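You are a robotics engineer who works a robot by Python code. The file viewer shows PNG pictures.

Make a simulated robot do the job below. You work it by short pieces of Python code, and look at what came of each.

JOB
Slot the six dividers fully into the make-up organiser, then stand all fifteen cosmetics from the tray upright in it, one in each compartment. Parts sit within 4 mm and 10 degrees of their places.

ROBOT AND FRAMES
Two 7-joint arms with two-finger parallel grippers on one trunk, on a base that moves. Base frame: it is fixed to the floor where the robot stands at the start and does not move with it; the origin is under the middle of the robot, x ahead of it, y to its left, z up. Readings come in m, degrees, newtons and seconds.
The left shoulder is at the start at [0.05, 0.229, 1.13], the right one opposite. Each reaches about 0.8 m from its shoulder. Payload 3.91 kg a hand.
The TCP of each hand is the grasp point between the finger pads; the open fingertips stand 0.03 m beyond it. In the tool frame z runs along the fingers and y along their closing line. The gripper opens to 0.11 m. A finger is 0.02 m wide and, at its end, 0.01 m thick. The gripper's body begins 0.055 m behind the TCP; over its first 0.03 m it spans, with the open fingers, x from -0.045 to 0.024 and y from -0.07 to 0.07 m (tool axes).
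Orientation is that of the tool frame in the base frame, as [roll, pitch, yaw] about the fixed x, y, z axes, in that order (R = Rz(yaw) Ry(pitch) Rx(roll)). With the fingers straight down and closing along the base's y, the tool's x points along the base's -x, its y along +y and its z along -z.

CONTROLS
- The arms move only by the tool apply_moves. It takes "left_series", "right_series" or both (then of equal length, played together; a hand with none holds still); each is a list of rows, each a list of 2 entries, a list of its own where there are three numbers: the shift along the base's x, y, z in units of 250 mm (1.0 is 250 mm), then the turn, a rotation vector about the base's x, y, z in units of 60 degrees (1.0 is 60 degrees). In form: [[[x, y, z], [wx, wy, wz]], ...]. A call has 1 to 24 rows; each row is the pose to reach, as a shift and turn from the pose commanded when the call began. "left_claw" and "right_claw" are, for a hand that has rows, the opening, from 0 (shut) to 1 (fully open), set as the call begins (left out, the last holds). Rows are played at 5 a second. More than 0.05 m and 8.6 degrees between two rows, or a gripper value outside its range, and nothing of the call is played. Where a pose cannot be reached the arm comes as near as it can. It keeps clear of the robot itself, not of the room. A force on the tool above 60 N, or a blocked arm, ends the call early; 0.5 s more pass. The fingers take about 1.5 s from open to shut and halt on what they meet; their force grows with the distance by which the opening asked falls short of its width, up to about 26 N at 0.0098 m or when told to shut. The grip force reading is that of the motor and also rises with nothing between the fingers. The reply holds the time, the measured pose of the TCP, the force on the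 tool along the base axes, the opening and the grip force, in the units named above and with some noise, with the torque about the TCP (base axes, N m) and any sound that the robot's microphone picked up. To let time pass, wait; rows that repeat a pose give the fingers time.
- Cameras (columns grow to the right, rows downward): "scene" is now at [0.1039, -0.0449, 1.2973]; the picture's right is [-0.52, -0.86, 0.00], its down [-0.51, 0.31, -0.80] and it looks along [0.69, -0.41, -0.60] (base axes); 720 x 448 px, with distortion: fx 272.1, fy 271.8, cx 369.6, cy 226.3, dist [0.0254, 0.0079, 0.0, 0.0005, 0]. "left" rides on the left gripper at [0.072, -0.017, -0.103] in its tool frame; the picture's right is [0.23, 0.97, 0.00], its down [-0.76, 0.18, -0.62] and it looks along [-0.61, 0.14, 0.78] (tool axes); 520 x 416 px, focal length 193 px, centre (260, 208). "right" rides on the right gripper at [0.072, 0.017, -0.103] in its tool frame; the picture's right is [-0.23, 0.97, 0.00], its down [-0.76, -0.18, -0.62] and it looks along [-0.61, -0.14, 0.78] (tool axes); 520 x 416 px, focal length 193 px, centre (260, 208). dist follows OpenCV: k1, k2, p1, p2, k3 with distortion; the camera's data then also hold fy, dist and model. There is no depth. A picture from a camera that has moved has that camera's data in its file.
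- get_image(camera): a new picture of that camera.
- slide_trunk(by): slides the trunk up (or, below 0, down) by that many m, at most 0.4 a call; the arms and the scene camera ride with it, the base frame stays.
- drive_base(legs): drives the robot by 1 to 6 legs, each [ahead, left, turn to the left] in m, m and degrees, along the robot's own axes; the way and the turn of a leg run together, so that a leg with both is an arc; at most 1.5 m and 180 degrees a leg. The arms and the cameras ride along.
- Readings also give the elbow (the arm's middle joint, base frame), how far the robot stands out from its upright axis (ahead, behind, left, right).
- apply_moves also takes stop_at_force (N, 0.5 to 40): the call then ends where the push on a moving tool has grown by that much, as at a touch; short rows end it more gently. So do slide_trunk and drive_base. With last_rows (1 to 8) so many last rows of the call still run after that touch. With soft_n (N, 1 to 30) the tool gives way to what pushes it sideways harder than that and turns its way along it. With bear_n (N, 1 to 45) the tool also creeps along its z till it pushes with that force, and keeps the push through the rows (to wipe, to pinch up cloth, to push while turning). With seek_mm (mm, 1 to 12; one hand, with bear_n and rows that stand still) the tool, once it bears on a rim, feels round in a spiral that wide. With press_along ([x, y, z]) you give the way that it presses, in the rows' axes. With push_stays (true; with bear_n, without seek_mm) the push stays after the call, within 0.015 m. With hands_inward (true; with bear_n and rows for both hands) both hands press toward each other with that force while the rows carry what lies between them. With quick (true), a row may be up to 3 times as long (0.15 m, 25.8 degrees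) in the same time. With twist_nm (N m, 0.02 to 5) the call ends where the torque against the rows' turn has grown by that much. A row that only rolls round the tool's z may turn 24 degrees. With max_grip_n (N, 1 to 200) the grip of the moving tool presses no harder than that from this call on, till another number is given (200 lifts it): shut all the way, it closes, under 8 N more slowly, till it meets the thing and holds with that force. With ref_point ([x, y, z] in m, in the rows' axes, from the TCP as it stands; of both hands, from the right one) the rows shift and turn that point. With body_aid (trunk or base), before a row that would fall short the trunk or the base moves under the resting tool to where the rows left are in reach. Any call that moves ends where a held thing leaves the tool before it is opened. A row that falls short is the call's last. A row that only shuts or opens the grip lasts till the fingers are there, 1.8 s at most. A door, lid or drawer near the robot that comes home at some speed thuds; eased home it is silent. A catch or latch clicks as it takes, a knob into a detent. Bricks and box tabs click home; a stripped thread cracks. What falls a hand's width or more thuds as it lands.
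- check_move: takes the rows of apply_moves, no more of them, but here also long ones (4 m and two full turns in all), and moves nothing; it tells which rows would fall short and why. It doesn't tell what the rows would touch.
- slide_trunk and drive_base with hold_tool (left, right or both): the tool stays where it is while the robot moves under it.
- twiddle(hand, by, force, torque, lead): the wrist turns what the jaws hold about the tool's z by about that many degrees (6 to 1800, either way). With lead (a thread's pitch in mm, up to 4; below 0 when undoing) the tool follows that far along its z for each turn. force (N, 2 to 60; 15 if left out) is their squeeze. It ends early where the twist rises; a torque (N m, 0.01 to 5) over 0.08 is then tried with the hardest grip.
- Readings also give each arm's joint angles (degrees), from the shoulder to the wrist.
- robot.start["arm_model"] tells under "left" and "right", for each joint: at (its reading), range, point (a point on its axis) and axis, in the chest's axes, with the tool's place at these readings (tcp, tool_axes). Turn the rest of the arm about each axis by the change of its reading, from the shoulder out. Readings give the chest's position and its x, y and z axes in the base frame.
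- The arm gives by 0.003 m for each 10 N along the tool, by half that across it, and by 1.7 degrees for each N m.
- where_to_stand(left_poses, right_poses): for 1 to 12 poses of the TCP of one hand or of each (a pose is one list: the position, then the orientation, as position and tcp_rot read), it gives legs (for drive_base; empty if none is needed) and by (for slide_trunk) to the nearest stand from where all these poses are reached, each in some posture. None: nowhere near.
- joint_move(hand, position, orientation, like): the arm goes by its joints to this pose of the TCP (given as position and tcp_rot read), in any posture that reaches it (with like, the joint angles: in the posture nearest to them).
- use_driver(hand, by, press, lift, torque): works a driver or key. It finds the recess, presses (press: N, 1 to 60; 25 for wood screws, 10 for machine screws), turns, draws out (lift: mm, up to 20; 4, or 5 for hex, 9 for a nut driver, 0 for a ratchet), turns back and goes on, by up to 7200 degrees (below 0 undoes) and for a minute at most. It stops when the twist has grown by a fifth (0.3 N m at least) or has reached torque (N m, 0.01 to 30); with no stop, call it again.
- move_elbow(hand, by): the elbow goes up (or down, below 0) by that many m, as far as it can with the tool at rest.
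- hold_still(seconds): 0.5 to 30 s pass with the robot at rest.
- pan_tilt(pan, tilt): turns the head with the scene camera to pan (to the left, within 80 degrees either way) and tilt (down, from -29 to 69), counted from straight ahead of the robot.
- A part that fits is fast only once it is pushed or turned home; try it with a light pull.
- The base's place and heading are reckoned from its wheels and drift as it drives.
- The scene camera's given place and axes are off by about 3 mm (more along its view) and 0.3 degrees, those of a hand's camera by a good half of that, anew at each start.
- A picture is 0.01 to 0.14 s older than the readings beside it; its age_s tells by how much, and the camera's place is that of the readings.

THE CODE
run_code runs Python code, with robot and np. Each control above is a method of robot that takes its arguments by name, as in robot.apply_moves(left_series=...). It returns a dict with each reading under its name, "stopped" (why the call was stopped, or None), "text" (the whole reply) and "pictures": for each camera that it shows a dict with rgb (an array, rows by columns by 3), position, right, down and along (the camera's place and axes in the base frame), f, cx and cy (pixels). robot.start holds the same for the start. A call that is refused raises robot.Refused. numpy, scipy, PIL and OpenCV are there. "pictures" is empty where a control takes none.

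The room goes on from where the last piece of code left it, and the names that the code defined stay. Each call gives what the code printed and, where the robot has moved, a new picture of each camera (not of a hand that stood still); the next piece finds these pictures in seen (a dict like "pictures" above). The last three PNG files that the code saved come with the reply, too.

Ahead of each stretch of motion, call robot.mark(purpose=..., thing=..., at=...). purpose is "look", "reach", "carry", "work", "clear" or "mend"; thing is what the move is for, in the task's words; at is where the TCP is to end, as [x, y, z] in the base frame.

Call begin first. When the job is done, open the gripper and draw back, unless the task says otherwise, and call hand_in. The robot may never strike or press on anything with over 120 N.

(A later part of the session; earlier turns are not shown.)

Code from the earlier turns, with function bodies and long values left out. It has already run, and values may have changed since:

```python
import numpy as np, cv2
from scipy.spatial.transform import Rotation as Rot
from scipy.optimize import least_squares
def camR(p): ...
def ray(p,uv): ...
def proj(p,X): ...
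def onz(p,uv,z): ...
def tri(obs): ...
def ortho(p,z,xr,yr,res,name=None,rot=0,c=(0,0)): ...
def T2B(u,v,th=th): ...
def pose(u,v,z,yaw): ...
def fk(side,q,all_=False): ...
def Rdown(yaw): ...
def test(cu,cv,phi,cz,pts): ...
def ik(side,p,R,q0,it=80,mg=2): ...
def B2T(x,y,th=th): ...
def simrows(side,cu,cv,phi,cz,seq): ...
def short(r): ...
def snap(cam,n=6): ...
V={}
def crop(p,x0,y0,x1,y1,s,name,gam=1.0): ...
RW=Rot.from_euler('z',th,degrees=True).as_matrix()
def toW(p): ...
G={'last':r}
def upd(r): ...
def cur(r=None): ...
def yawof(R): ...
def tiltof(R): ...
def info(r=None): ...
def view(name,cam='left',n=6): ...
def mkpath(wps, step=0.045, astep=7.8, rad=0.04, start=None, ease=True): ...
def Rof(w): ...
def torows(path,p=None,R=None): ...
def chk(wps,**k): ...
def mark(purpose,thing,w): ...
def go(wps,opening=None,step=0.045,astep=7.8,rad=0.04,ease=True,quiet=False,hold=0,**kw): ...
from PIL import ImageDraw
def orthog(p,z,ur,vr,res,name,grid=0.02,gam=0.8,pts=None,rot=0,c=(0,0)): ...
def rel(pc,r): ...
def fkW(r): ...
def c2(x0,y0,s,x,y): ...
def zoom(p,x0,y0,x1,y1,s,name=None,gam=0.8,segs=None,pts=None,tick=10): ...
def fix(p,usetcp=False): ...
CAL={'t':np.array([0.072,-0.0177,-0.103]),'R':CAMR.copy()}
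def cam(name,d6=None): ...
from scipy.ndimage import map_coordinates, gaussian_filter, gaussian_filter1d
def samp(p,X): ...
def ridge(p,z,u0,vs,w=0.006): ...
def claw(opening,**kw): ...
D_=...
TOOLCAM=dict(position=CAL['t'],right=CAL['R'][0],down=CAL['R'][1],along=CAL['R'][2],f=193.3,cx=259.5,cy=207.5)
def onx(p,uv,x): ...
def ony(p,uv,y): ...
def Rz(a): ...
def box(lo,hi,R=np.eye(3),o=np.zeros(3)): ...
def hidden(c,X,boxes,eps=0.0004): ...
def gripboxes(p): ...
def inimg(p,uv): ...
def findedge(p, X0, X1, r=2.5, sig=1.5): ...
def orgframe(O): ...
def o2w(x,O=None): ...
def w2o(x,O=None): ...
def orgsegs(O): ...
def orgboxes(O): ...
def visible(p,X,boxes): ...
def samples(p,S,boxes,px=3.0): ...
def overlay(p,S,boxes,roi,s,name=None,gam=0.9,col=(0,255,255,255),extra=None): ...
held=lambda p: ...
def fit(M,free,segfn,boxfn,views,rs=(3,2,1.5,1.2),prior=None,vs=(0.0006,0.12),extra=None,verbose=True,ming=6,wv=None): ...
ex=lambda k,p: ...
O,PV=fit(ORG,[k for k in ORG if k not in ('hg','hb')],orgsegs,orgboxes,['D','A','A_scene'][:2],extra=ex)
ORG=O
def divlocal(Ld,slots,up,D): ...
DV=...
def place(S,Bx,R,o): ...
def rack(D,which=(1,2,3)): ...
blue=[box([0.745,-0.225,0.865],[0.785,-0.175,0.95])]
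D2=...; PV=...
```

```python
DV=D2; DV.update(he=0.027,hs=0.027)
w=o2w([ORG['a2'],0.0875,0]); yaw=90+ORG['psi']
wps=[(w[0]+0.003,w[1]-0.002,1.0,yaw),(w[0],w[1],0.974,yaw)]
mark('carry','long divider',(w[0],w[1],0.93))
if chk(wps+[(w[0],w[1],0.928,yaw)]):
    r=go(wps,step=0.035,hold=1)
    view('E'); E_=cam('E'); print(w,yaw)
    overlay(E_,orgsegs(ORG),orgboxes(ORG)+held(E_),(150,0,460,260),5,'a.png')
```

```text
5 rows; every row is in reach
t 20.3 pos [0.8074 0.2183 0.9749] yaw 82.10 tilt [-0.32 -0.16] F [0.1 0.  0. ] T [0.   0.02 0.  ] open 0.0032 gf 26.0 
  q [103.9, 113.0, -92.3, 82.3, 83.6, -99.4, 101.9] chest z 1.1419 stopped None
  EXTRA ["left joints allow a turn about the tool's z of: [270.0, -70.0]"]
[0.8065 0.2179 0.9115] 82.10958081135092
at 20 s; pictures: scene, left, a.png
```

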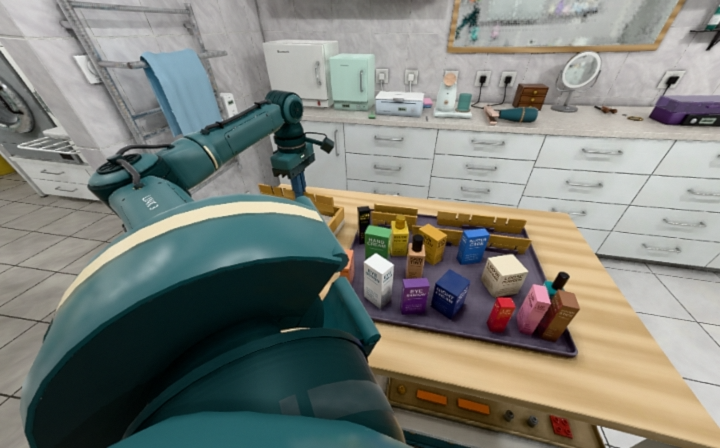

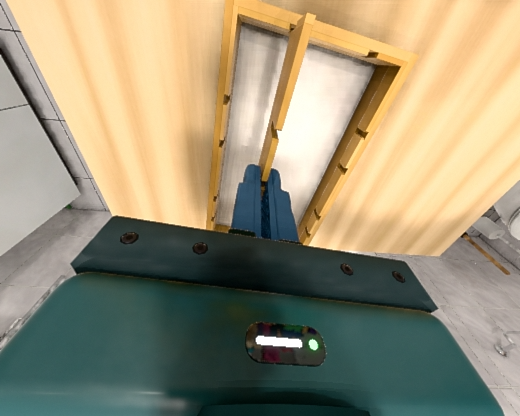

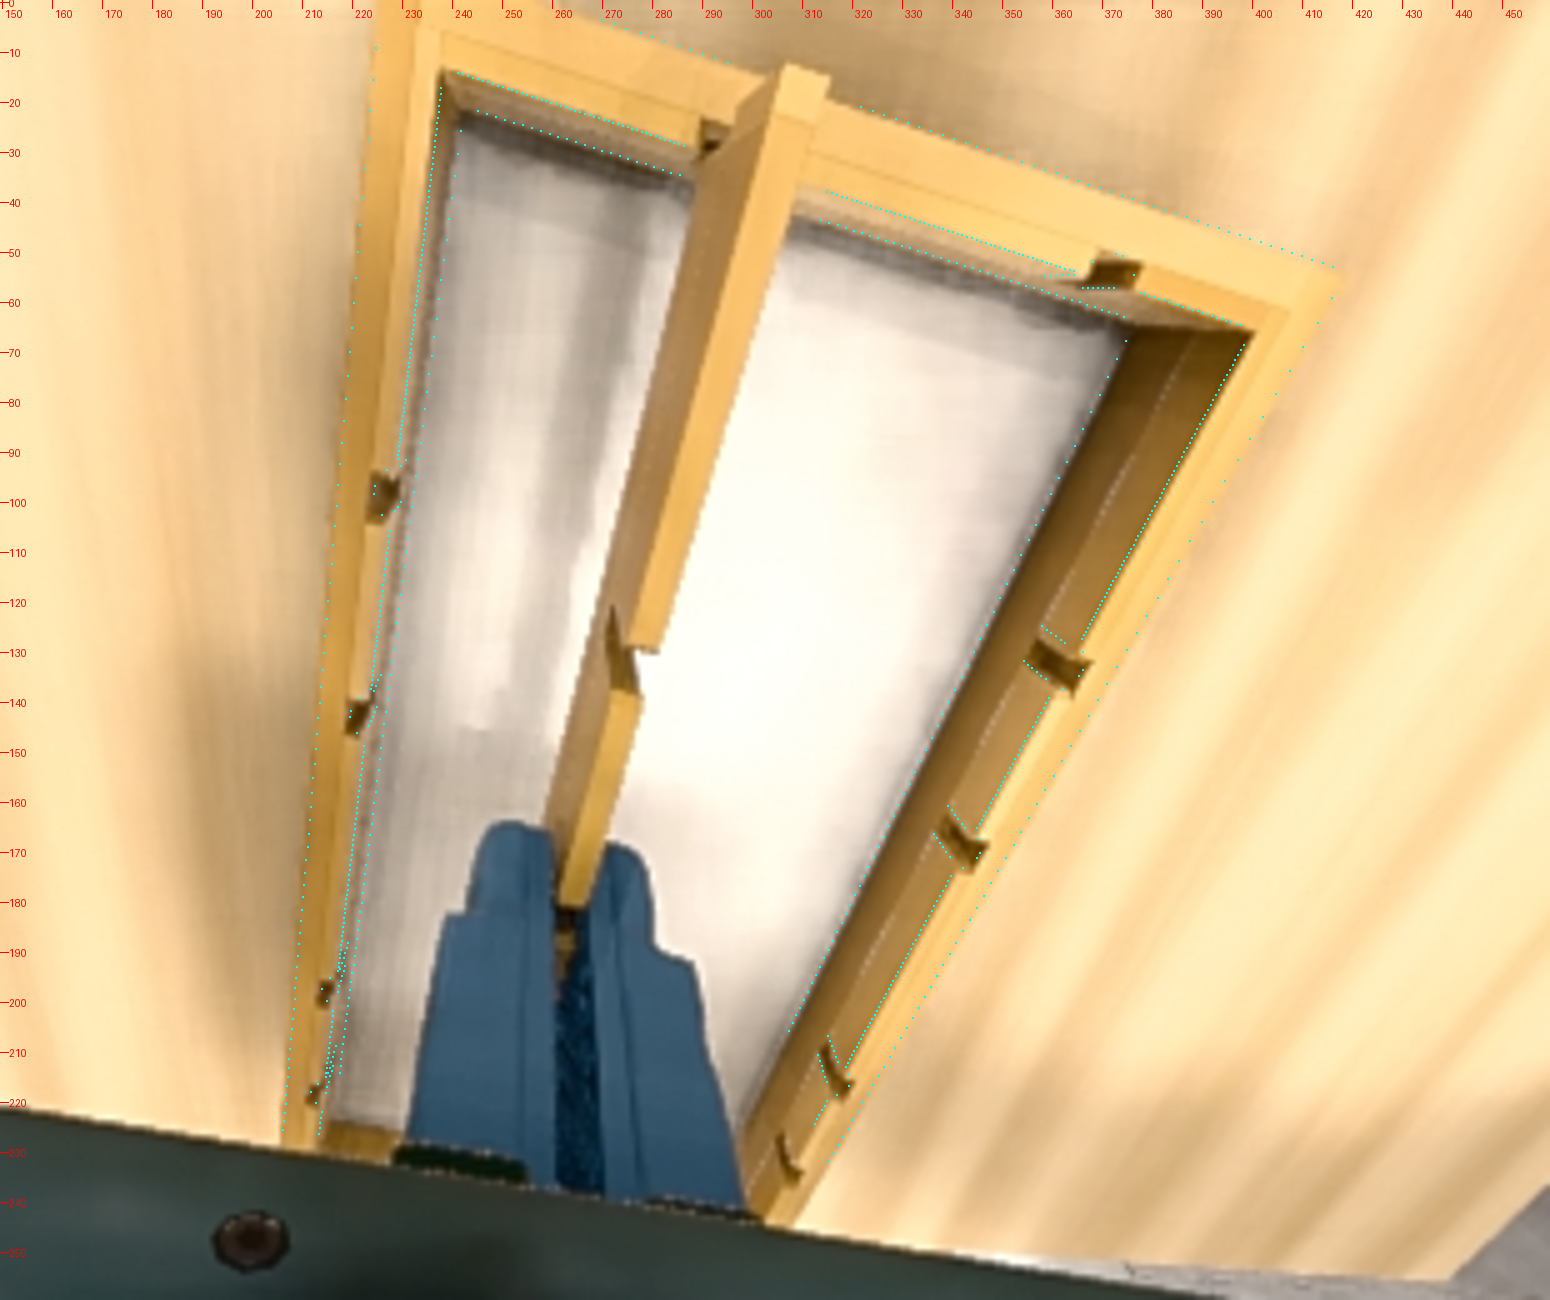

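```python
ex=lambda k,p:(held(p) if k in ('D','E') else [box([0.75,0.03,0.86],[0.80,0.075,0.965])])
O,PV=fit(ORG,[k for k in ORG if k not in ('hg','hb')],orgsegs,orgboxes,['D','A','E'],extra=ex)
ORG=O
def toolview(name):
    p=dict(V[name]); p['tcp']=np.zeros(3); p['R']=np.eye(3); V['T_'+name]=p; return 'T_'+name
# held divider: local (a,b,z) -> tool: b=-x, z=-z, a=-y  (so that at yaw 90 a=+u,b=+v)
RT=np.array([[0,-1,0],[-1,0,0],[0,0,-1.]])
def heldframe(H): return Rot.from_euler('xyz',[H['rx'],H['ry'],H['psi']],degrees=True).as_matrix()@RT,np.array([H['x'],H['y'],H['z']])
def heldmodel(H):
    if H['kind']=='L': S,Bx=divlocal(H['Ll'],[H['s%d'%i] for i in (1,2,3,4)],True,H)
    elif H['kind']=='S': S,Bx=divlocal(H['Ls'],[H['r1'],H['r2']],False,H)
    return place(S,Bx,*heldframe(H))
H=dict(DV,kind='L',x=0.0866,y=0.,z=0.0083,rx=0.,ry=0.,psi=0.)
H,PT=fit(H,['x','y','z','rx','ry','psi'],lambda H:heldmodel(H)[0],lambda H:heldmodel(H)[1],[toolview('C3'),toolview('E')],vs=(1e-6,1e-4),prior=dict(z=0.0007,rx=0.3,ry=0.3))
def relative(H,pv,O):
    # divider's ends in organiser axes, through the fitted camera pose
    Rt=camR(pv).T@CAL['R']; t=pv['position']-Rt@CAL['t']
    R,o=heldframe(H); Ld=H['Ll'] if H['kind']=='L' else H['Ls']
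    X=np.array([[0,0,0],[0,Ld,0],[0,0,-H['he']],[0,Ld,-H['he']],[0,0,-H['hd']],[0,Ld,-H['hd']]])
    return w2o((X@R.T+o)@Rt.T+t,O),t,Rt
X,t,Rt=relative(H,PV['E'],ORG); print(X*1000,t,yawof(Rt),tiltof(Rt))
overlay(PT['T_E'],*heldmodel(H),(240,0,330,200),7,'a.png')
overlay(PV['E'],orgsegs(ORG),orgboxes(ORG)+held(E_),(200,0,430,260),5,'b.png')
```

```text
u=0.7175(0.0005) v=0.1416(0.0005) psi=-7.9350(0.0782) z=0.9127(0.0007) W=0.1138(0.0003) L=0.2116(0.0007) t=0.0081(0.0000) h=0.0344(0.0002) a1=0.0225(0.0003) a2=0.0780(0.0005) b1=0.0474(0.0002) b2=0.0821(0.0004) b3=0.1419(0.0005) b4=0.1716(0.0007) g=0.0058(0.0002) dg=0.0028(0.0001)
   D 282 mad 0.09 [ 0.4 -0.4  0.3] [ 0.05 -0.09 -0.07]
   A 244 mad 0.14 [-0.1  0.3  0.2] [0.04 0.06 0.12]
   E 514 mad 0.11 [-0.3  0.1 -0.5] [-0.2  -0.02  0.04]
x=0.0862(0.0001) y=0.0001(0.0001) z=0.0087(0.0003) rx=0.1044(0.0827) ry=-0.0291(0.2351) psi=-0.0227(0.0627)
   T_C3 143 mad 0.12 [-0.  0.  0.] [-0. -0. -0.]
   T_E 141 mad 0.20 [ 0. -0. -0.] [0. 0. 0.]
[[ 78.3259   1.7159  53.509 ]
 [ 77.9762 209.3065  51.8182]
 [ 78.4937   1.4963  26.5104]
 [ 78.1439 209.0869  24.8196]
 [ 78.5992   1.3581   9.5191]
 [ 78.2495 208.9487   7.8284]] [0.8072 0.218  0.9741] 82.13869384693963 [-0.5253 -0.1807  0.0011]
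at 20 s; pictures: a.png, b.png
```

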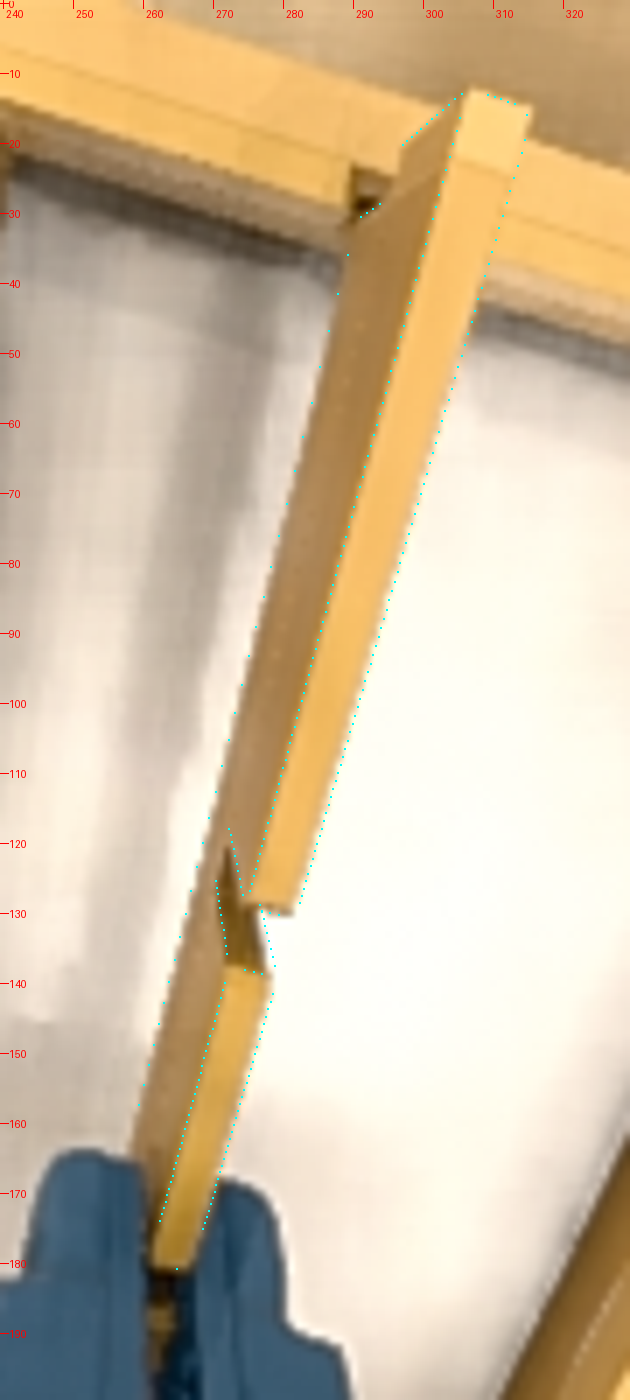

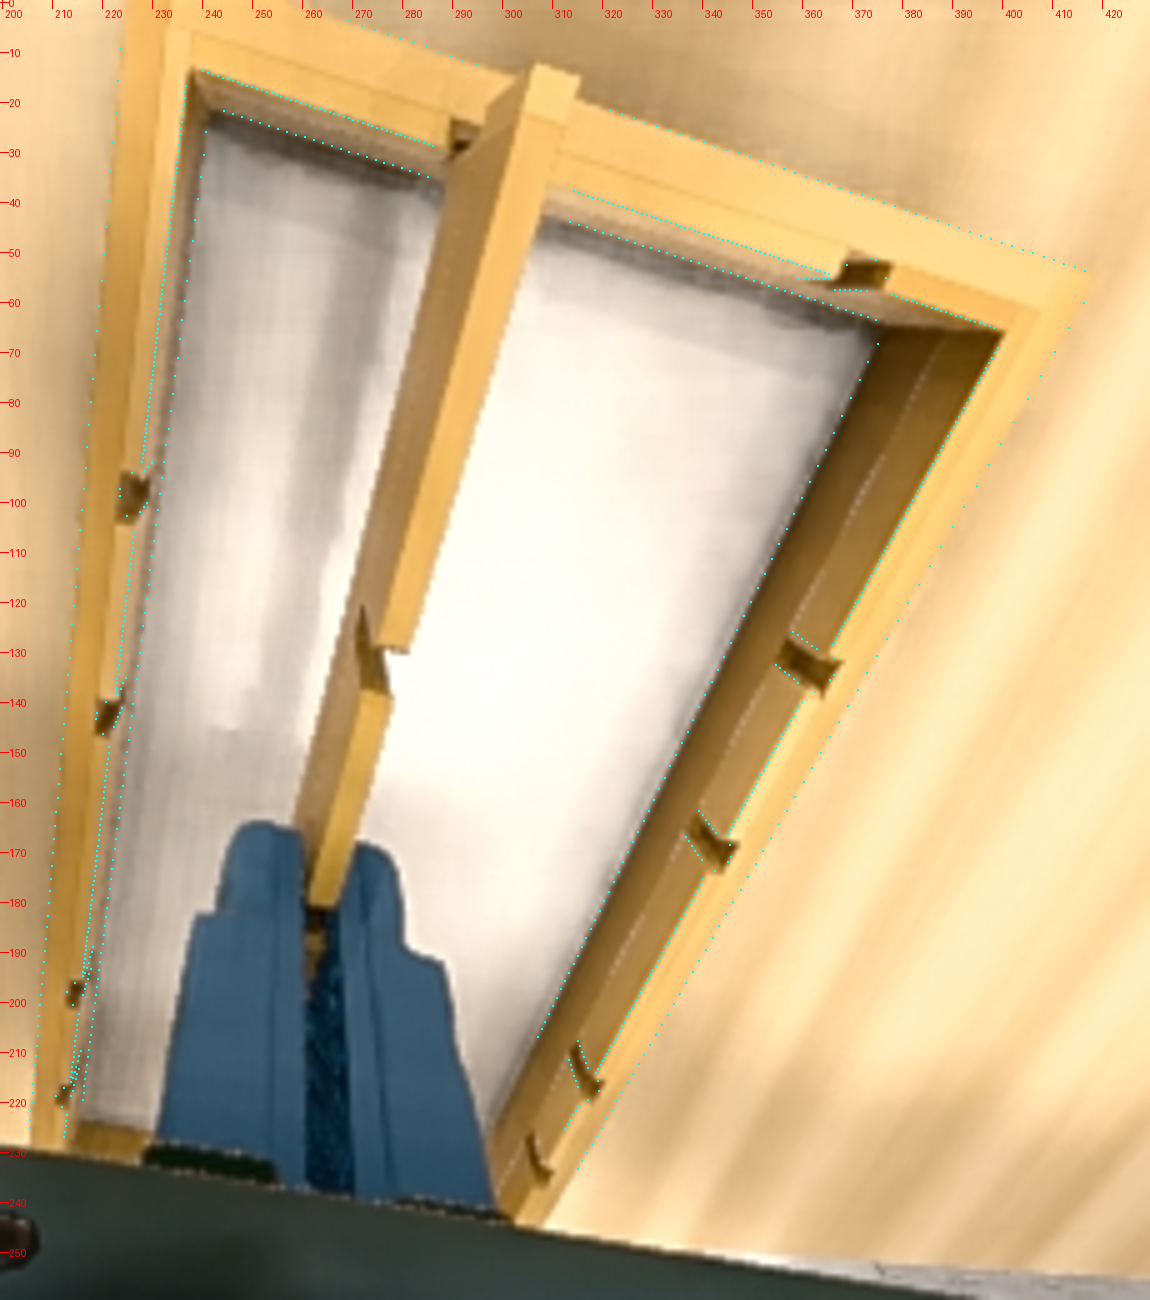

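```python
def rel_(d,rot=(0,0,0),n=3,opening=None,quiet=False,lead=None,**kw):
    # shift d (table axes) and turn rot (deg) from the commanded pose; with lead, the sideways part and the turn are done by that row
    d=np.array(d,float); rot=np.array(rot,float); rows=[]
    for i in range(1,n+1):
        f=i/n; g=f if lead is None else min(1,i/lead)
        rows.append([[float(x) for x in RW@np.array([d[0]*g,d[1]*g,d[2]*f])/0.25],[float(x) for x in RW@(rot*g)/60]])
    a=dict(left_series=rows); a.update(kw)
    if opening is not None: a['left_claw']=float(np.clip(opening/0.11,0,1))
    r=upd(robot.apply_moves(**a)); y=yawof(cur()[1]); G['yaw']=y+360*round((G['yaw']-y)/360)
    if not quiet: info()
    return r
def ovec(a,b,z=0): return Rz(ORG['psi'])@np.array([a,b,z])
def measure(name,H,extra_boxes=None,free=('u','v','psi'),plot=True):
    view(name); 
    def exf(k,p):
        R,o=heldframe(H); S,B=heldmodel(H)
        return [(p['tcp']+p['R']@c,hs+0.002,p['R']@Rb) for c,hs,Rb in B]+(extra_boxes or [])
    O,PV=fit(ORG,list(free),orgsegs,orgboxes,[name],extra=exf,rs=(2.5,1.5,1.2),prior=dict(u=0.002,v=0.002,psi=0.5))
    H2,PT=fit(H,['x','y','z','rx','ry','psi'],lambda H:heldmodel(H)[0],lambda H:heldmodel(H)[1],[toolview(name)],vs=(1e-6,1e-4),prior=dict(z=0.0004,rx=0.15,ry=0.15),rs=(1.5,1.2))
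    X,t,Rt=relative(H2,PV[name],O); print((X*1000).round(1),'\n tcp',t,'yaw %.2f'%yawof(Rt),tiltof(Rt)[:2])
    if plot: overlay(PV[name],orgsegs(O),orgboxes(O)+exf(0,PV[name]),(160,0,460,260),5,'a.png')
    return X,O,H2
r=rel_(ovec(-0.0003,-0.0005,-0.0215),n=5,lead=2,stop_at_force=4)
X,O,H2=measure('F',H)
```

```text
t 21.7 pos [0.8073 0.2176 0.9528] yaw 82.10 tilt [-0.32 -0.16] F [-0.3  0.7 -1. ] T [-0.02  0.    0.  ] open 0.0032 gf 26.2 
  q [103.4, 113.5, -95.8, 82.7, 84.2, -95.6, 102.2] chest z 1.1419 stopped None
  EXTRA ["left joints allow a turn about the tool's z of: [270.0, -70.0]"]
u=0.7179(0.0006) v=0.1420(0.0006) psi=-7.9756(0.1188)
   F 532 mad 0.11 [-0.  -0.   0.7] [-0.19  0.    0.  ]
x=0.0860(0.0001) y=0.0001(0.0001) z=0.0089(0.0003) rx=0.0813(0.0968) ry=-0.0194(0.1478) psi=-0.1019(0.0811)
   T_F 143 mad 0.16 [ 0. -0. -0.] [ 0. -0. -0.]
[[ 78.1   0.8  32.4]
 [ 77.4 208.4  30.7]
 [ 78.2   0.6   5.4]
 [ 77.6 208.2   3.7]
 [ 78.3   0.5 -11.6]
 [ 77.7 208.1 -13.3]] 
 tcp [0.8072 0.2173 0.9532] yaw 82.10 [-0.5158 -0.1538]
at 22 s; pictures: scene, left, a.png
```

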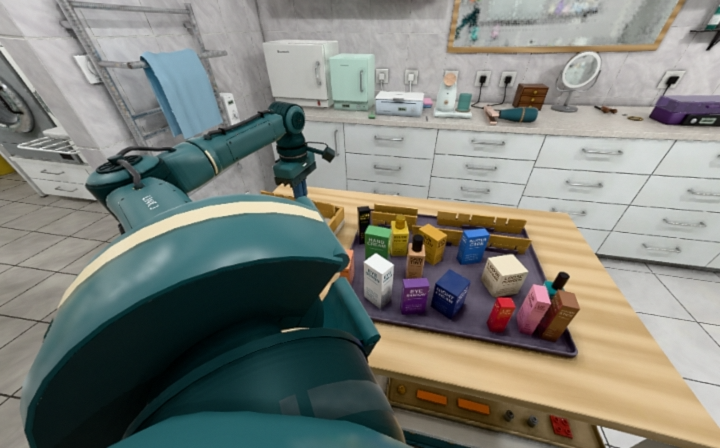

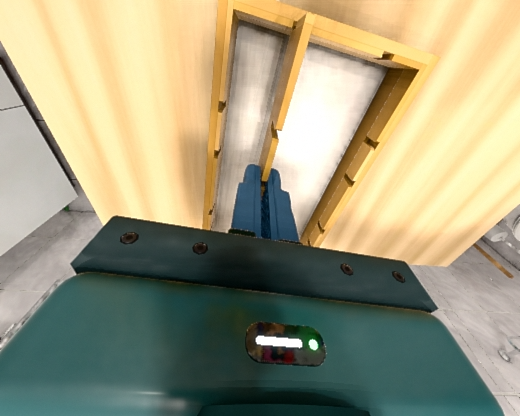

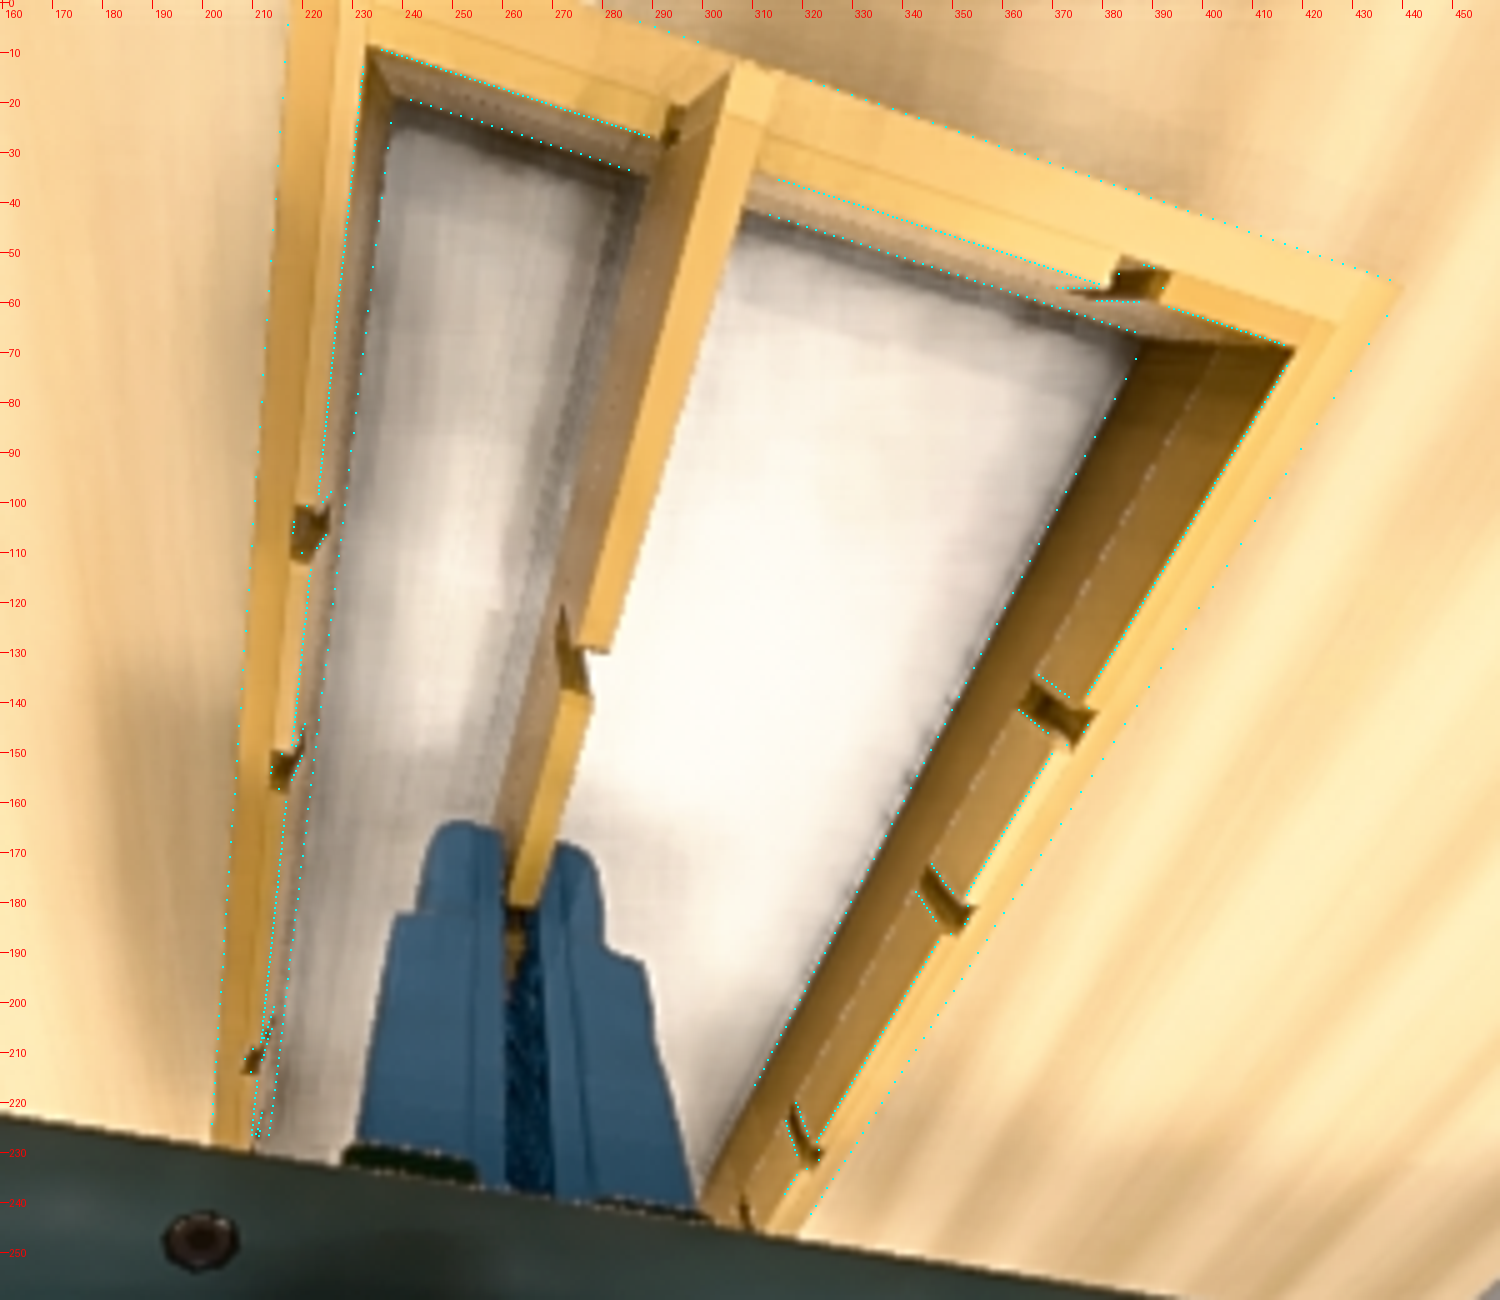

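```python
mark('work','long divider',(0.8073,0.2176,0.930))
r=rel_(ovec(0.0001,0.0002,-0.024),n=6,lead=1,stop_at_force=3)
X,O,H2=measure('G',H)
```

```text
t 23.6 pos [0.8072 0.2166 0.9329] yaw 82.10 tilt [-0.32 -0.16] F [ 0.   1.  -0.1] T [ 0.01 -0.01  0.  ] open 0.0032 gf 26.2 
  q [102.8, 113.7, -99.2, 82.6, 84.9, -91.6, 102.2] chest z 1.1419 stopped stopped in row 6 (left hand): the force on the tool changed by as much as was asked; the commanded pose now lies on the row's line, as far along as the tool got
  EXTRA ["left joints allow a turn about the tool's z of: [270.0, -70.0]", "stopped in row 6 (left hand): the force on the tool changed by as much as was asked; the commanded pose now lies on the row's line, as far along as the tool got"]
u=0.7177(0.0006) v=0.1410(0.0006) psi=-8.0112(0.1183)
   G 545 mad 0.12 [-0.   0.1 -0.2] [-0.24  0.03  0.  ]
x=0.0862(0.0001) y=0.0002(0.0001) z=0.0088(0.0003) rx=0.0404(0.0937) ry=-0.0422(0.1477) psi=-0.0432(0.0838)
   T_G 142 mad 0.15 [ 0.  0. -0.] [ 0.  0. -0.]
[[ 78.1   0.7  11.7]
 [ 77.5 208.3   9.9]
 [ 78.2   0.5 -15.3]
 [ 77.6 208.1 -17.1]
 [ 78.2   0.3 -32.3]
 [ 77.7 207.9 -34.1]] 
 tcp [0.8071 0.2162 0.9324] yaw 82.10 [-0.5675 -0.1239]
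at 24 s; pictures: scene, left, a.png
```

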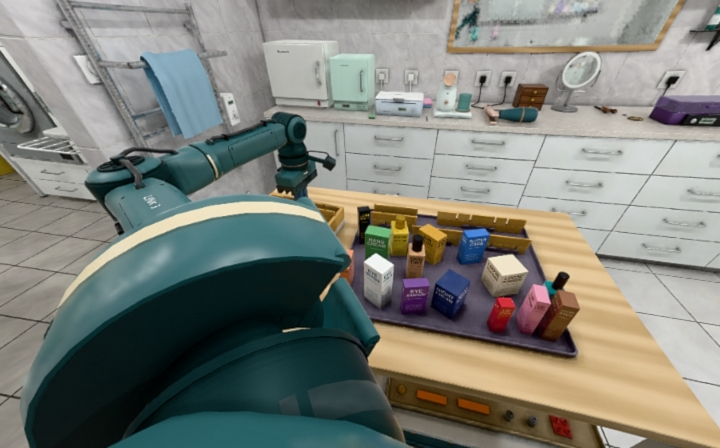

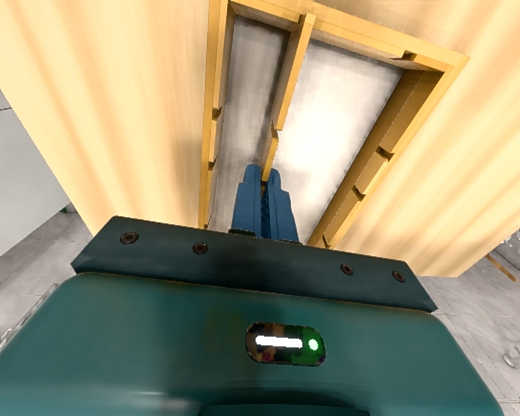

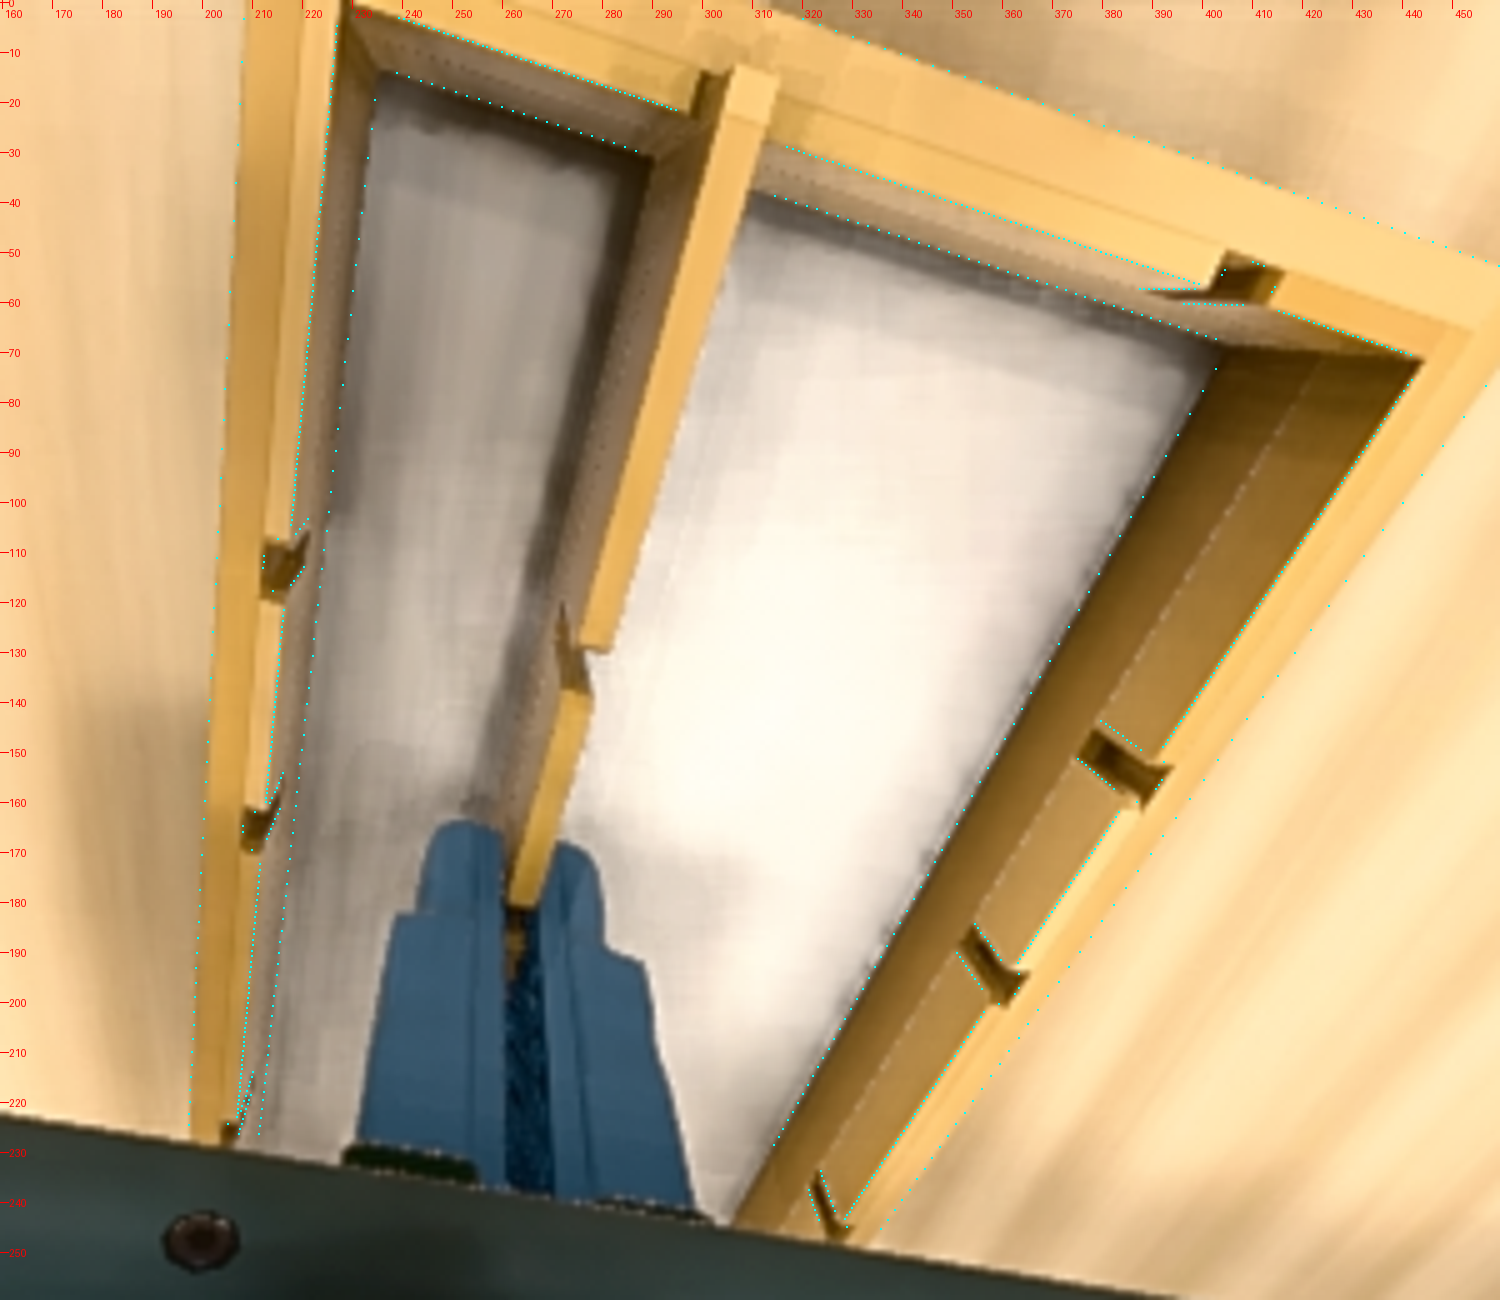

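```python
mark('clear','long divider',(0.81,0.2,1.0))
claw(0.015)
r=rel_((0,0,0.055),n=3)
view('H')
def seated(O,which):
    SS=[];BB=[]; R,o=orgframe(O)
    for w in which:
        if w[0]=='L':
            S,Bx=divlocal(O['Ll'],[O['b%d'%i]-O['c'] for i in (1,2,3,4)],True,O)
            S,B=place(S,Bx,R@Rot.from_euler('xyz',[O.get('rx'+w,0),O.get('ry'+w,0),O.get('psi'+w,0)],degrees=True).as_matrix(),o+R@np.array([O['a'+w[1]]+O.get('da'+w,0),O['c']+O.get('db'+w,0),O['hd']-O['h']+O.get('dz'+w,0)]))
        else:
            S,Bx=divlocal(O['Ls'],[O['a%d'%i]-O['c'] for i in (1,2)],False,dict(O,hs=0.017))
            S,B=place(S,Bx,R@Rz(-90)@Rot.from_euler('xyz',[O.get('rx'+w,0),O.get('ry'+w,0),O.get('psi'+w,0)],degrees=True).as_matrix(),o+R@np.array([O['c']+O.get('da'+w,0),O['b'+w[1]]+O.get('db'+w,0),O['hd']-O['h']+O.get('dz'+w,0)]))
        SS.append(S);BB+=B
    return np.concatenate([orgsegs(O)]+SS),orgboxes(O)+BB
ORG.update({k:DV[k] for k in ('td','hd','e','he','gs','hs')}); ORG.update(c=0.0007,Ll=0.2100,Ls=0.1124,gs=0.0054)
for w in ('L1','L2','S1','S2','S3','S4'):
    for k in ('da','db','dz','rx','ry','psi'): ORG[k+w]=0.
O,PV=fit(ORG,['u','v','psi','daL2','dbL2','dzL2','rxL2','psiL2','ryL2'],lambda O:seated(O,['L2'])[0],lambda O:seated(O,['L2'])[1],['H'],rs=(2.5,1.5,1.2))
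overlay(PV['H'],*seated(O,['L2']),(160,0,460,260),5,'a.png')
```

```text
t 24.2 pos [0.8072 0.2168 0.9328] yaw 82.10 tilt [-0.32 -0.16] F [ 0.3 -0.4  0. ] T [ 0.01  0.05 -0.01] open 0.0151 gf 0.0 
  q [102.8, 113.7, -99.3, 82.6, 84.9, -91.6, 102.2] chest z 1.1419 stopped None
  EXTRA ["left joints allow a turn about the tool's z of: [270.0, -70.0]"]
t 25.2 pos [0.8066 0.2165 0.9877] yaw 82.10 tilt [-0.34 -0.26] F [ 0.7  0.7 -0.2] T [ 0.03 -0.02 -0.01] open 0.0151 gf 0.0 
  q [101.5, 112.6, -88.7, 82.3, 84.3, -101.0, 102.1] chest z 1.1419 stopped None
  EXTRA ["left joints allow a turn about the tool's z of: [270.0, -70.0]"]
u=0.7173(0.0007) v=0.1411(0.0007) psi=-7.9779(0.1254) daL2=-0.0003(0.0002) dbL2=0.0017(0.0004) dzL2=-0.0040(0.0014) rxL2=-1.4005(0.9142) psiL2=0.2645(0.1505) ryL2=-1.4474(0.8711)
   H 539 mad 0.11 [0.  0.  0.8] [-0.15  0.04 -0.  ]
at 25 s; pictures: scene, left, a.png
```

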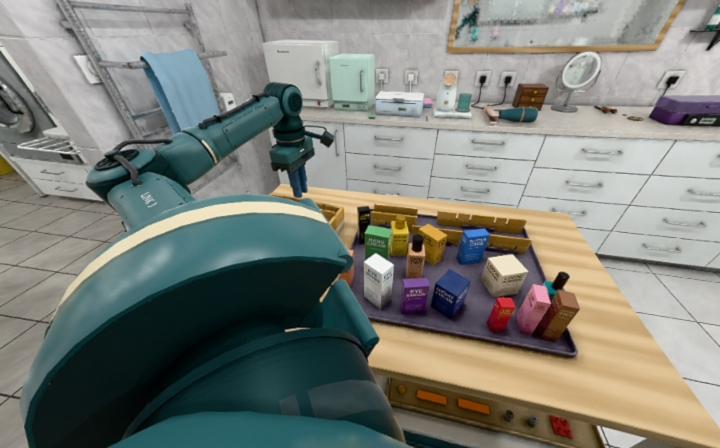

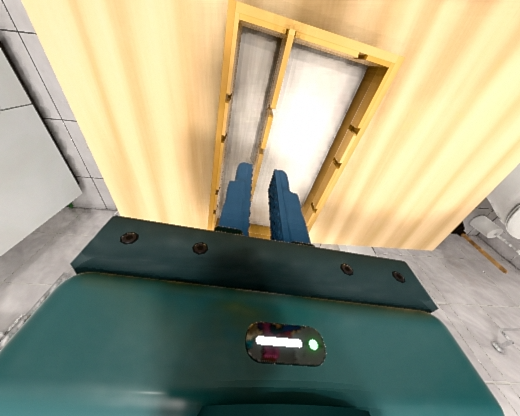

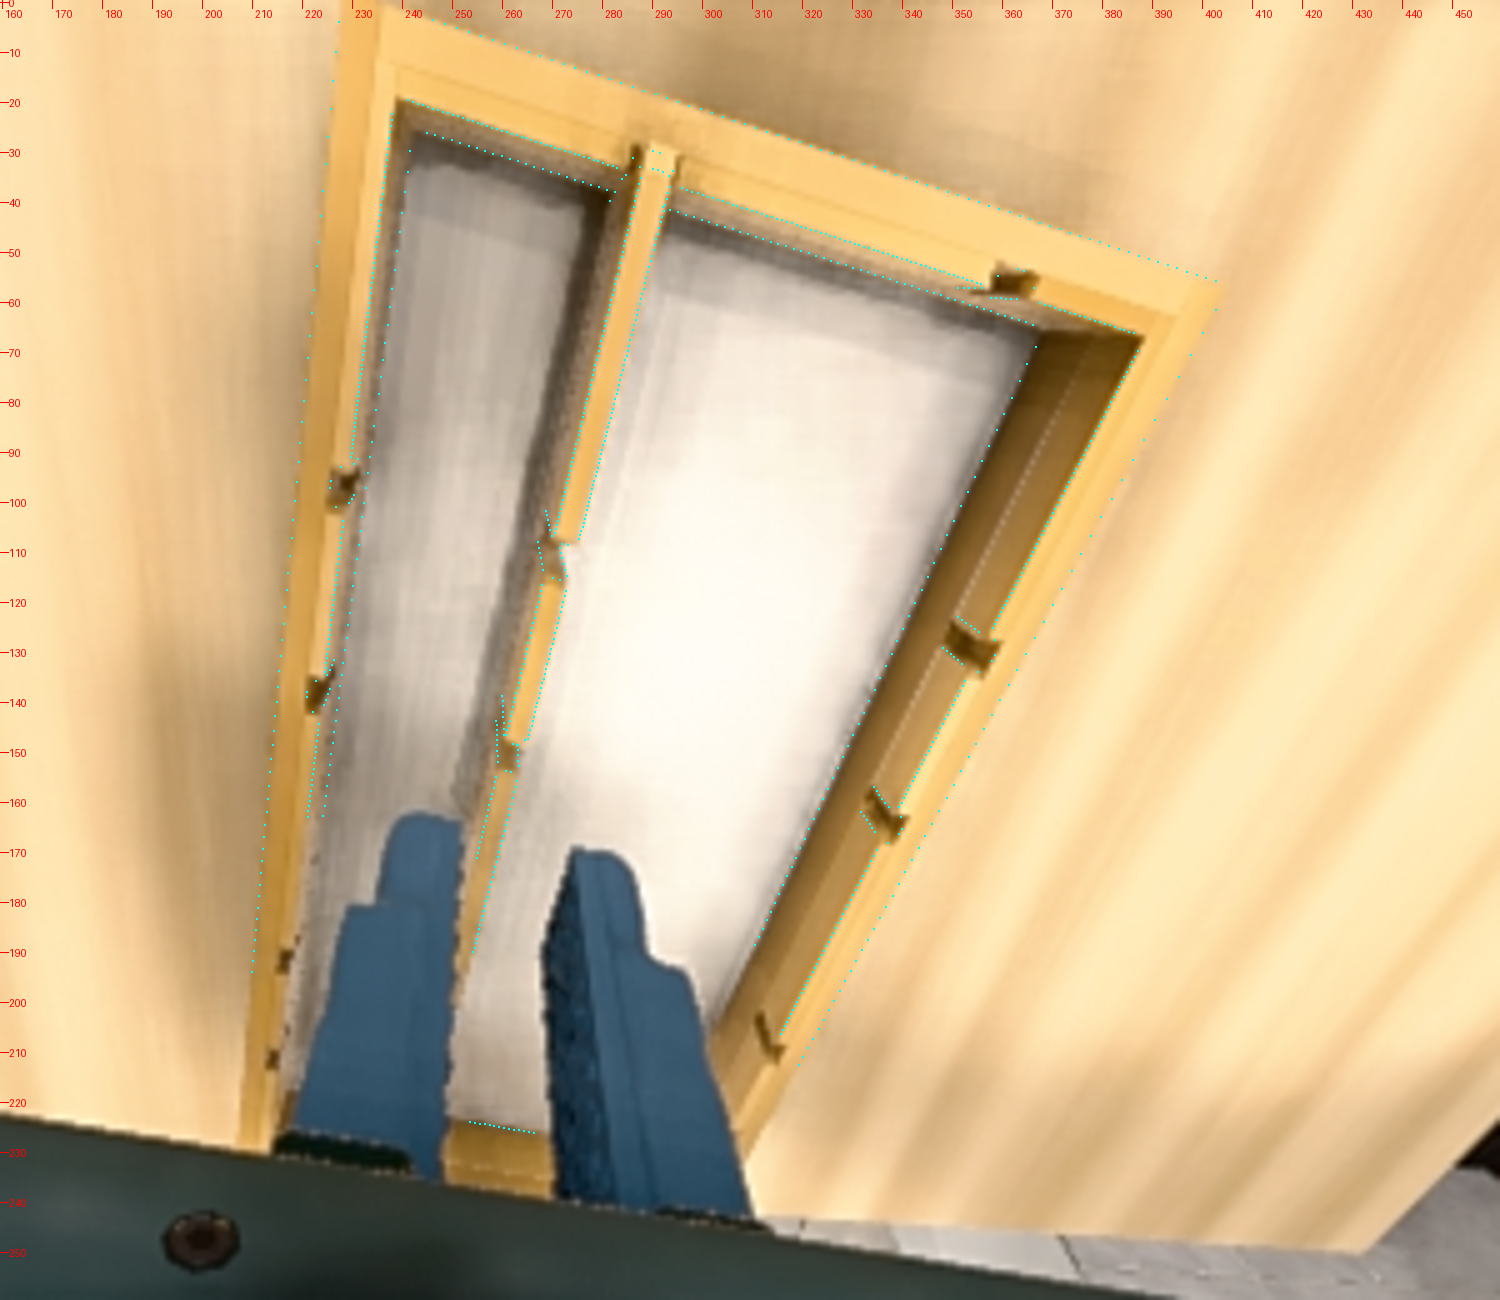

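```python
mark('reach','long divider',(0.8766,-0.2205,0.919))
wps=[(0.805,0.19,1.04,60),(0.80,0.0,1.07,-15)]
if chk(wps+[(0.8766,-0.2205,1.02,-90),(0.8766,-0.2205,0.919,-90)]):
    r=go(wps)
    view('I'); zoom(cam('I'),0,0,520,280,3,'a.png')
```

```text
26 rows; every row is in reach
t 28.5 pos [0.8008 0.0019 1.0712] yaw -15.50 tilt [-0.05 -0.19] F [ 0.5  0.1 -0.7] T [-0.01  0.01  0.01] open 0.0151 gf 0.1 
  q [94.4, 88.0, -72.7, 90.1, 89.9, -111.5, 37.4] chest z 1.1417 stopped None
  EXTRA ["left joints allow a turn about the tool's z of: [210.0, -130.0]"]
at 28 s; pictures: scene, left, a.png
```

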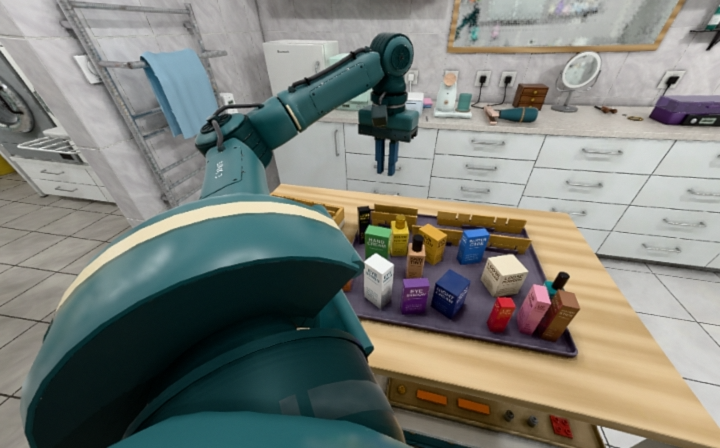

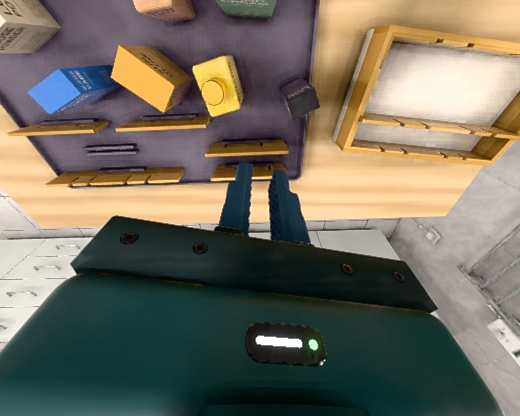

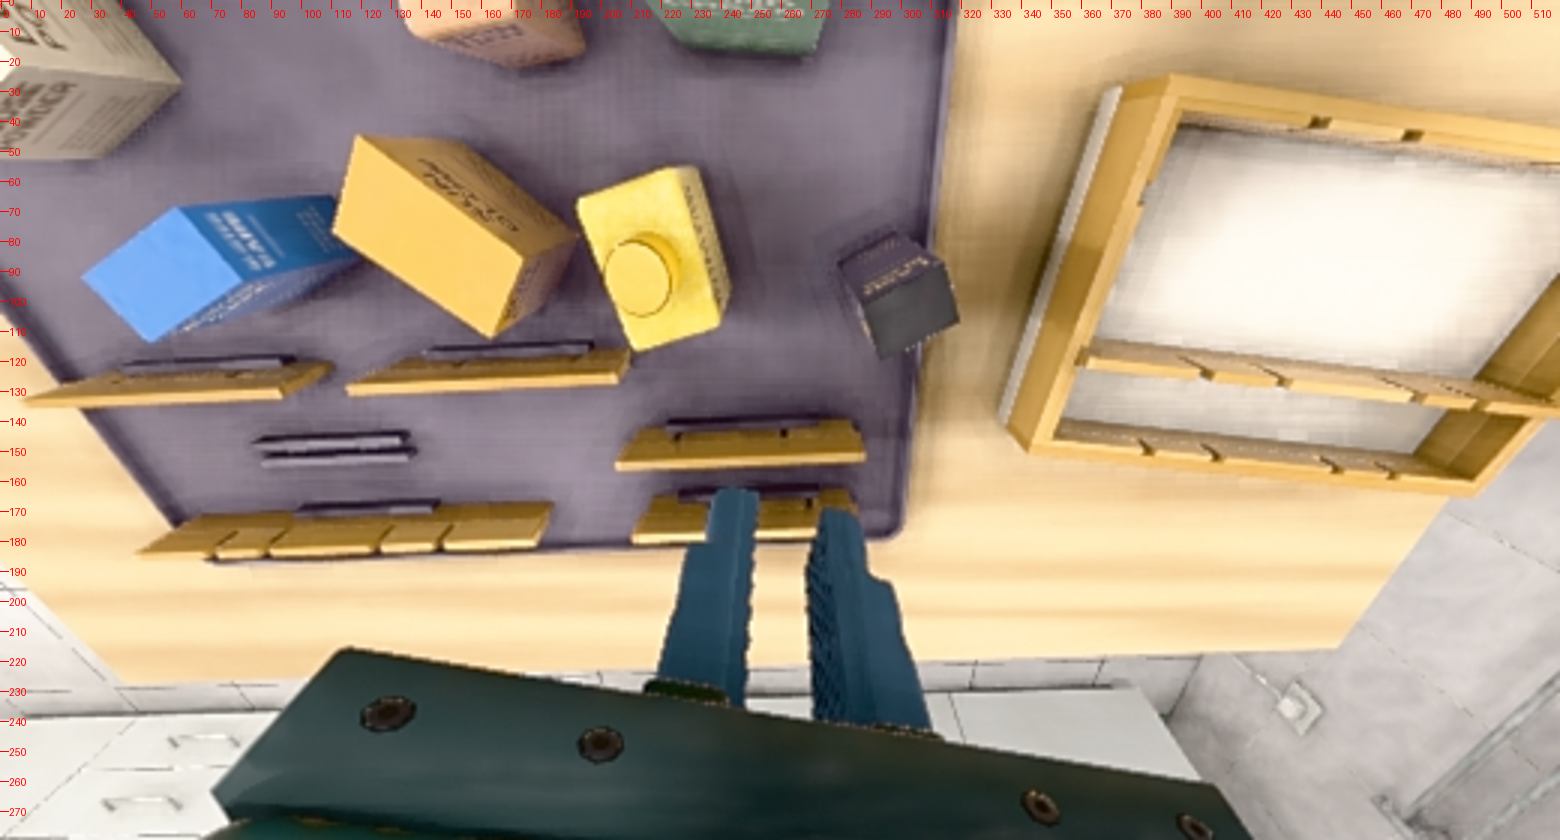

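```python
r=go([(0.872,-0.205,1.02,-85),(0.8766,-0.2205,0.972,-90)],hold=1)
view('J'); J_=cam('J'); zoom(J_,0,0,520,280,3,'a.png')
print(ridge(J_,0.9107,0.8766,np.linspace(-0.14,-0.26,9)))
```

```text
t 31.3 pos [ 0.8756 -0.2212  0.9721] yaw -89.90 tilt [-0.1 -0.1] F [-0.2 -0.3  0.2] T [0.02 0.01 0.02] open 0.0151 gf 0.1 
  q [86.1, 45.6, -75.0, 44.5, 79.3, -96.3, -40.9] chest z 1.1417 stopped None
  EXTRA ["left joints allow a turn about the tool's z of: [130.0, -210.0]"]
[[-0.14    0.8764  0.0042]
 [-0.155   0.8764  0.0042]
 [-0.17    0.8763  0.0041]
 [-0.185   0.876   0.0041]
 [-0.2     0.8763  0.0041]
 [-0.215   0.8763  0.0044]
 [-0.23    0.8763  0.0041]
 [-0.245   0.8763  0.004 ]
 [-0.26    0.8763  0.0038]]
at 31 s; pictures: scene, left, a.png
```

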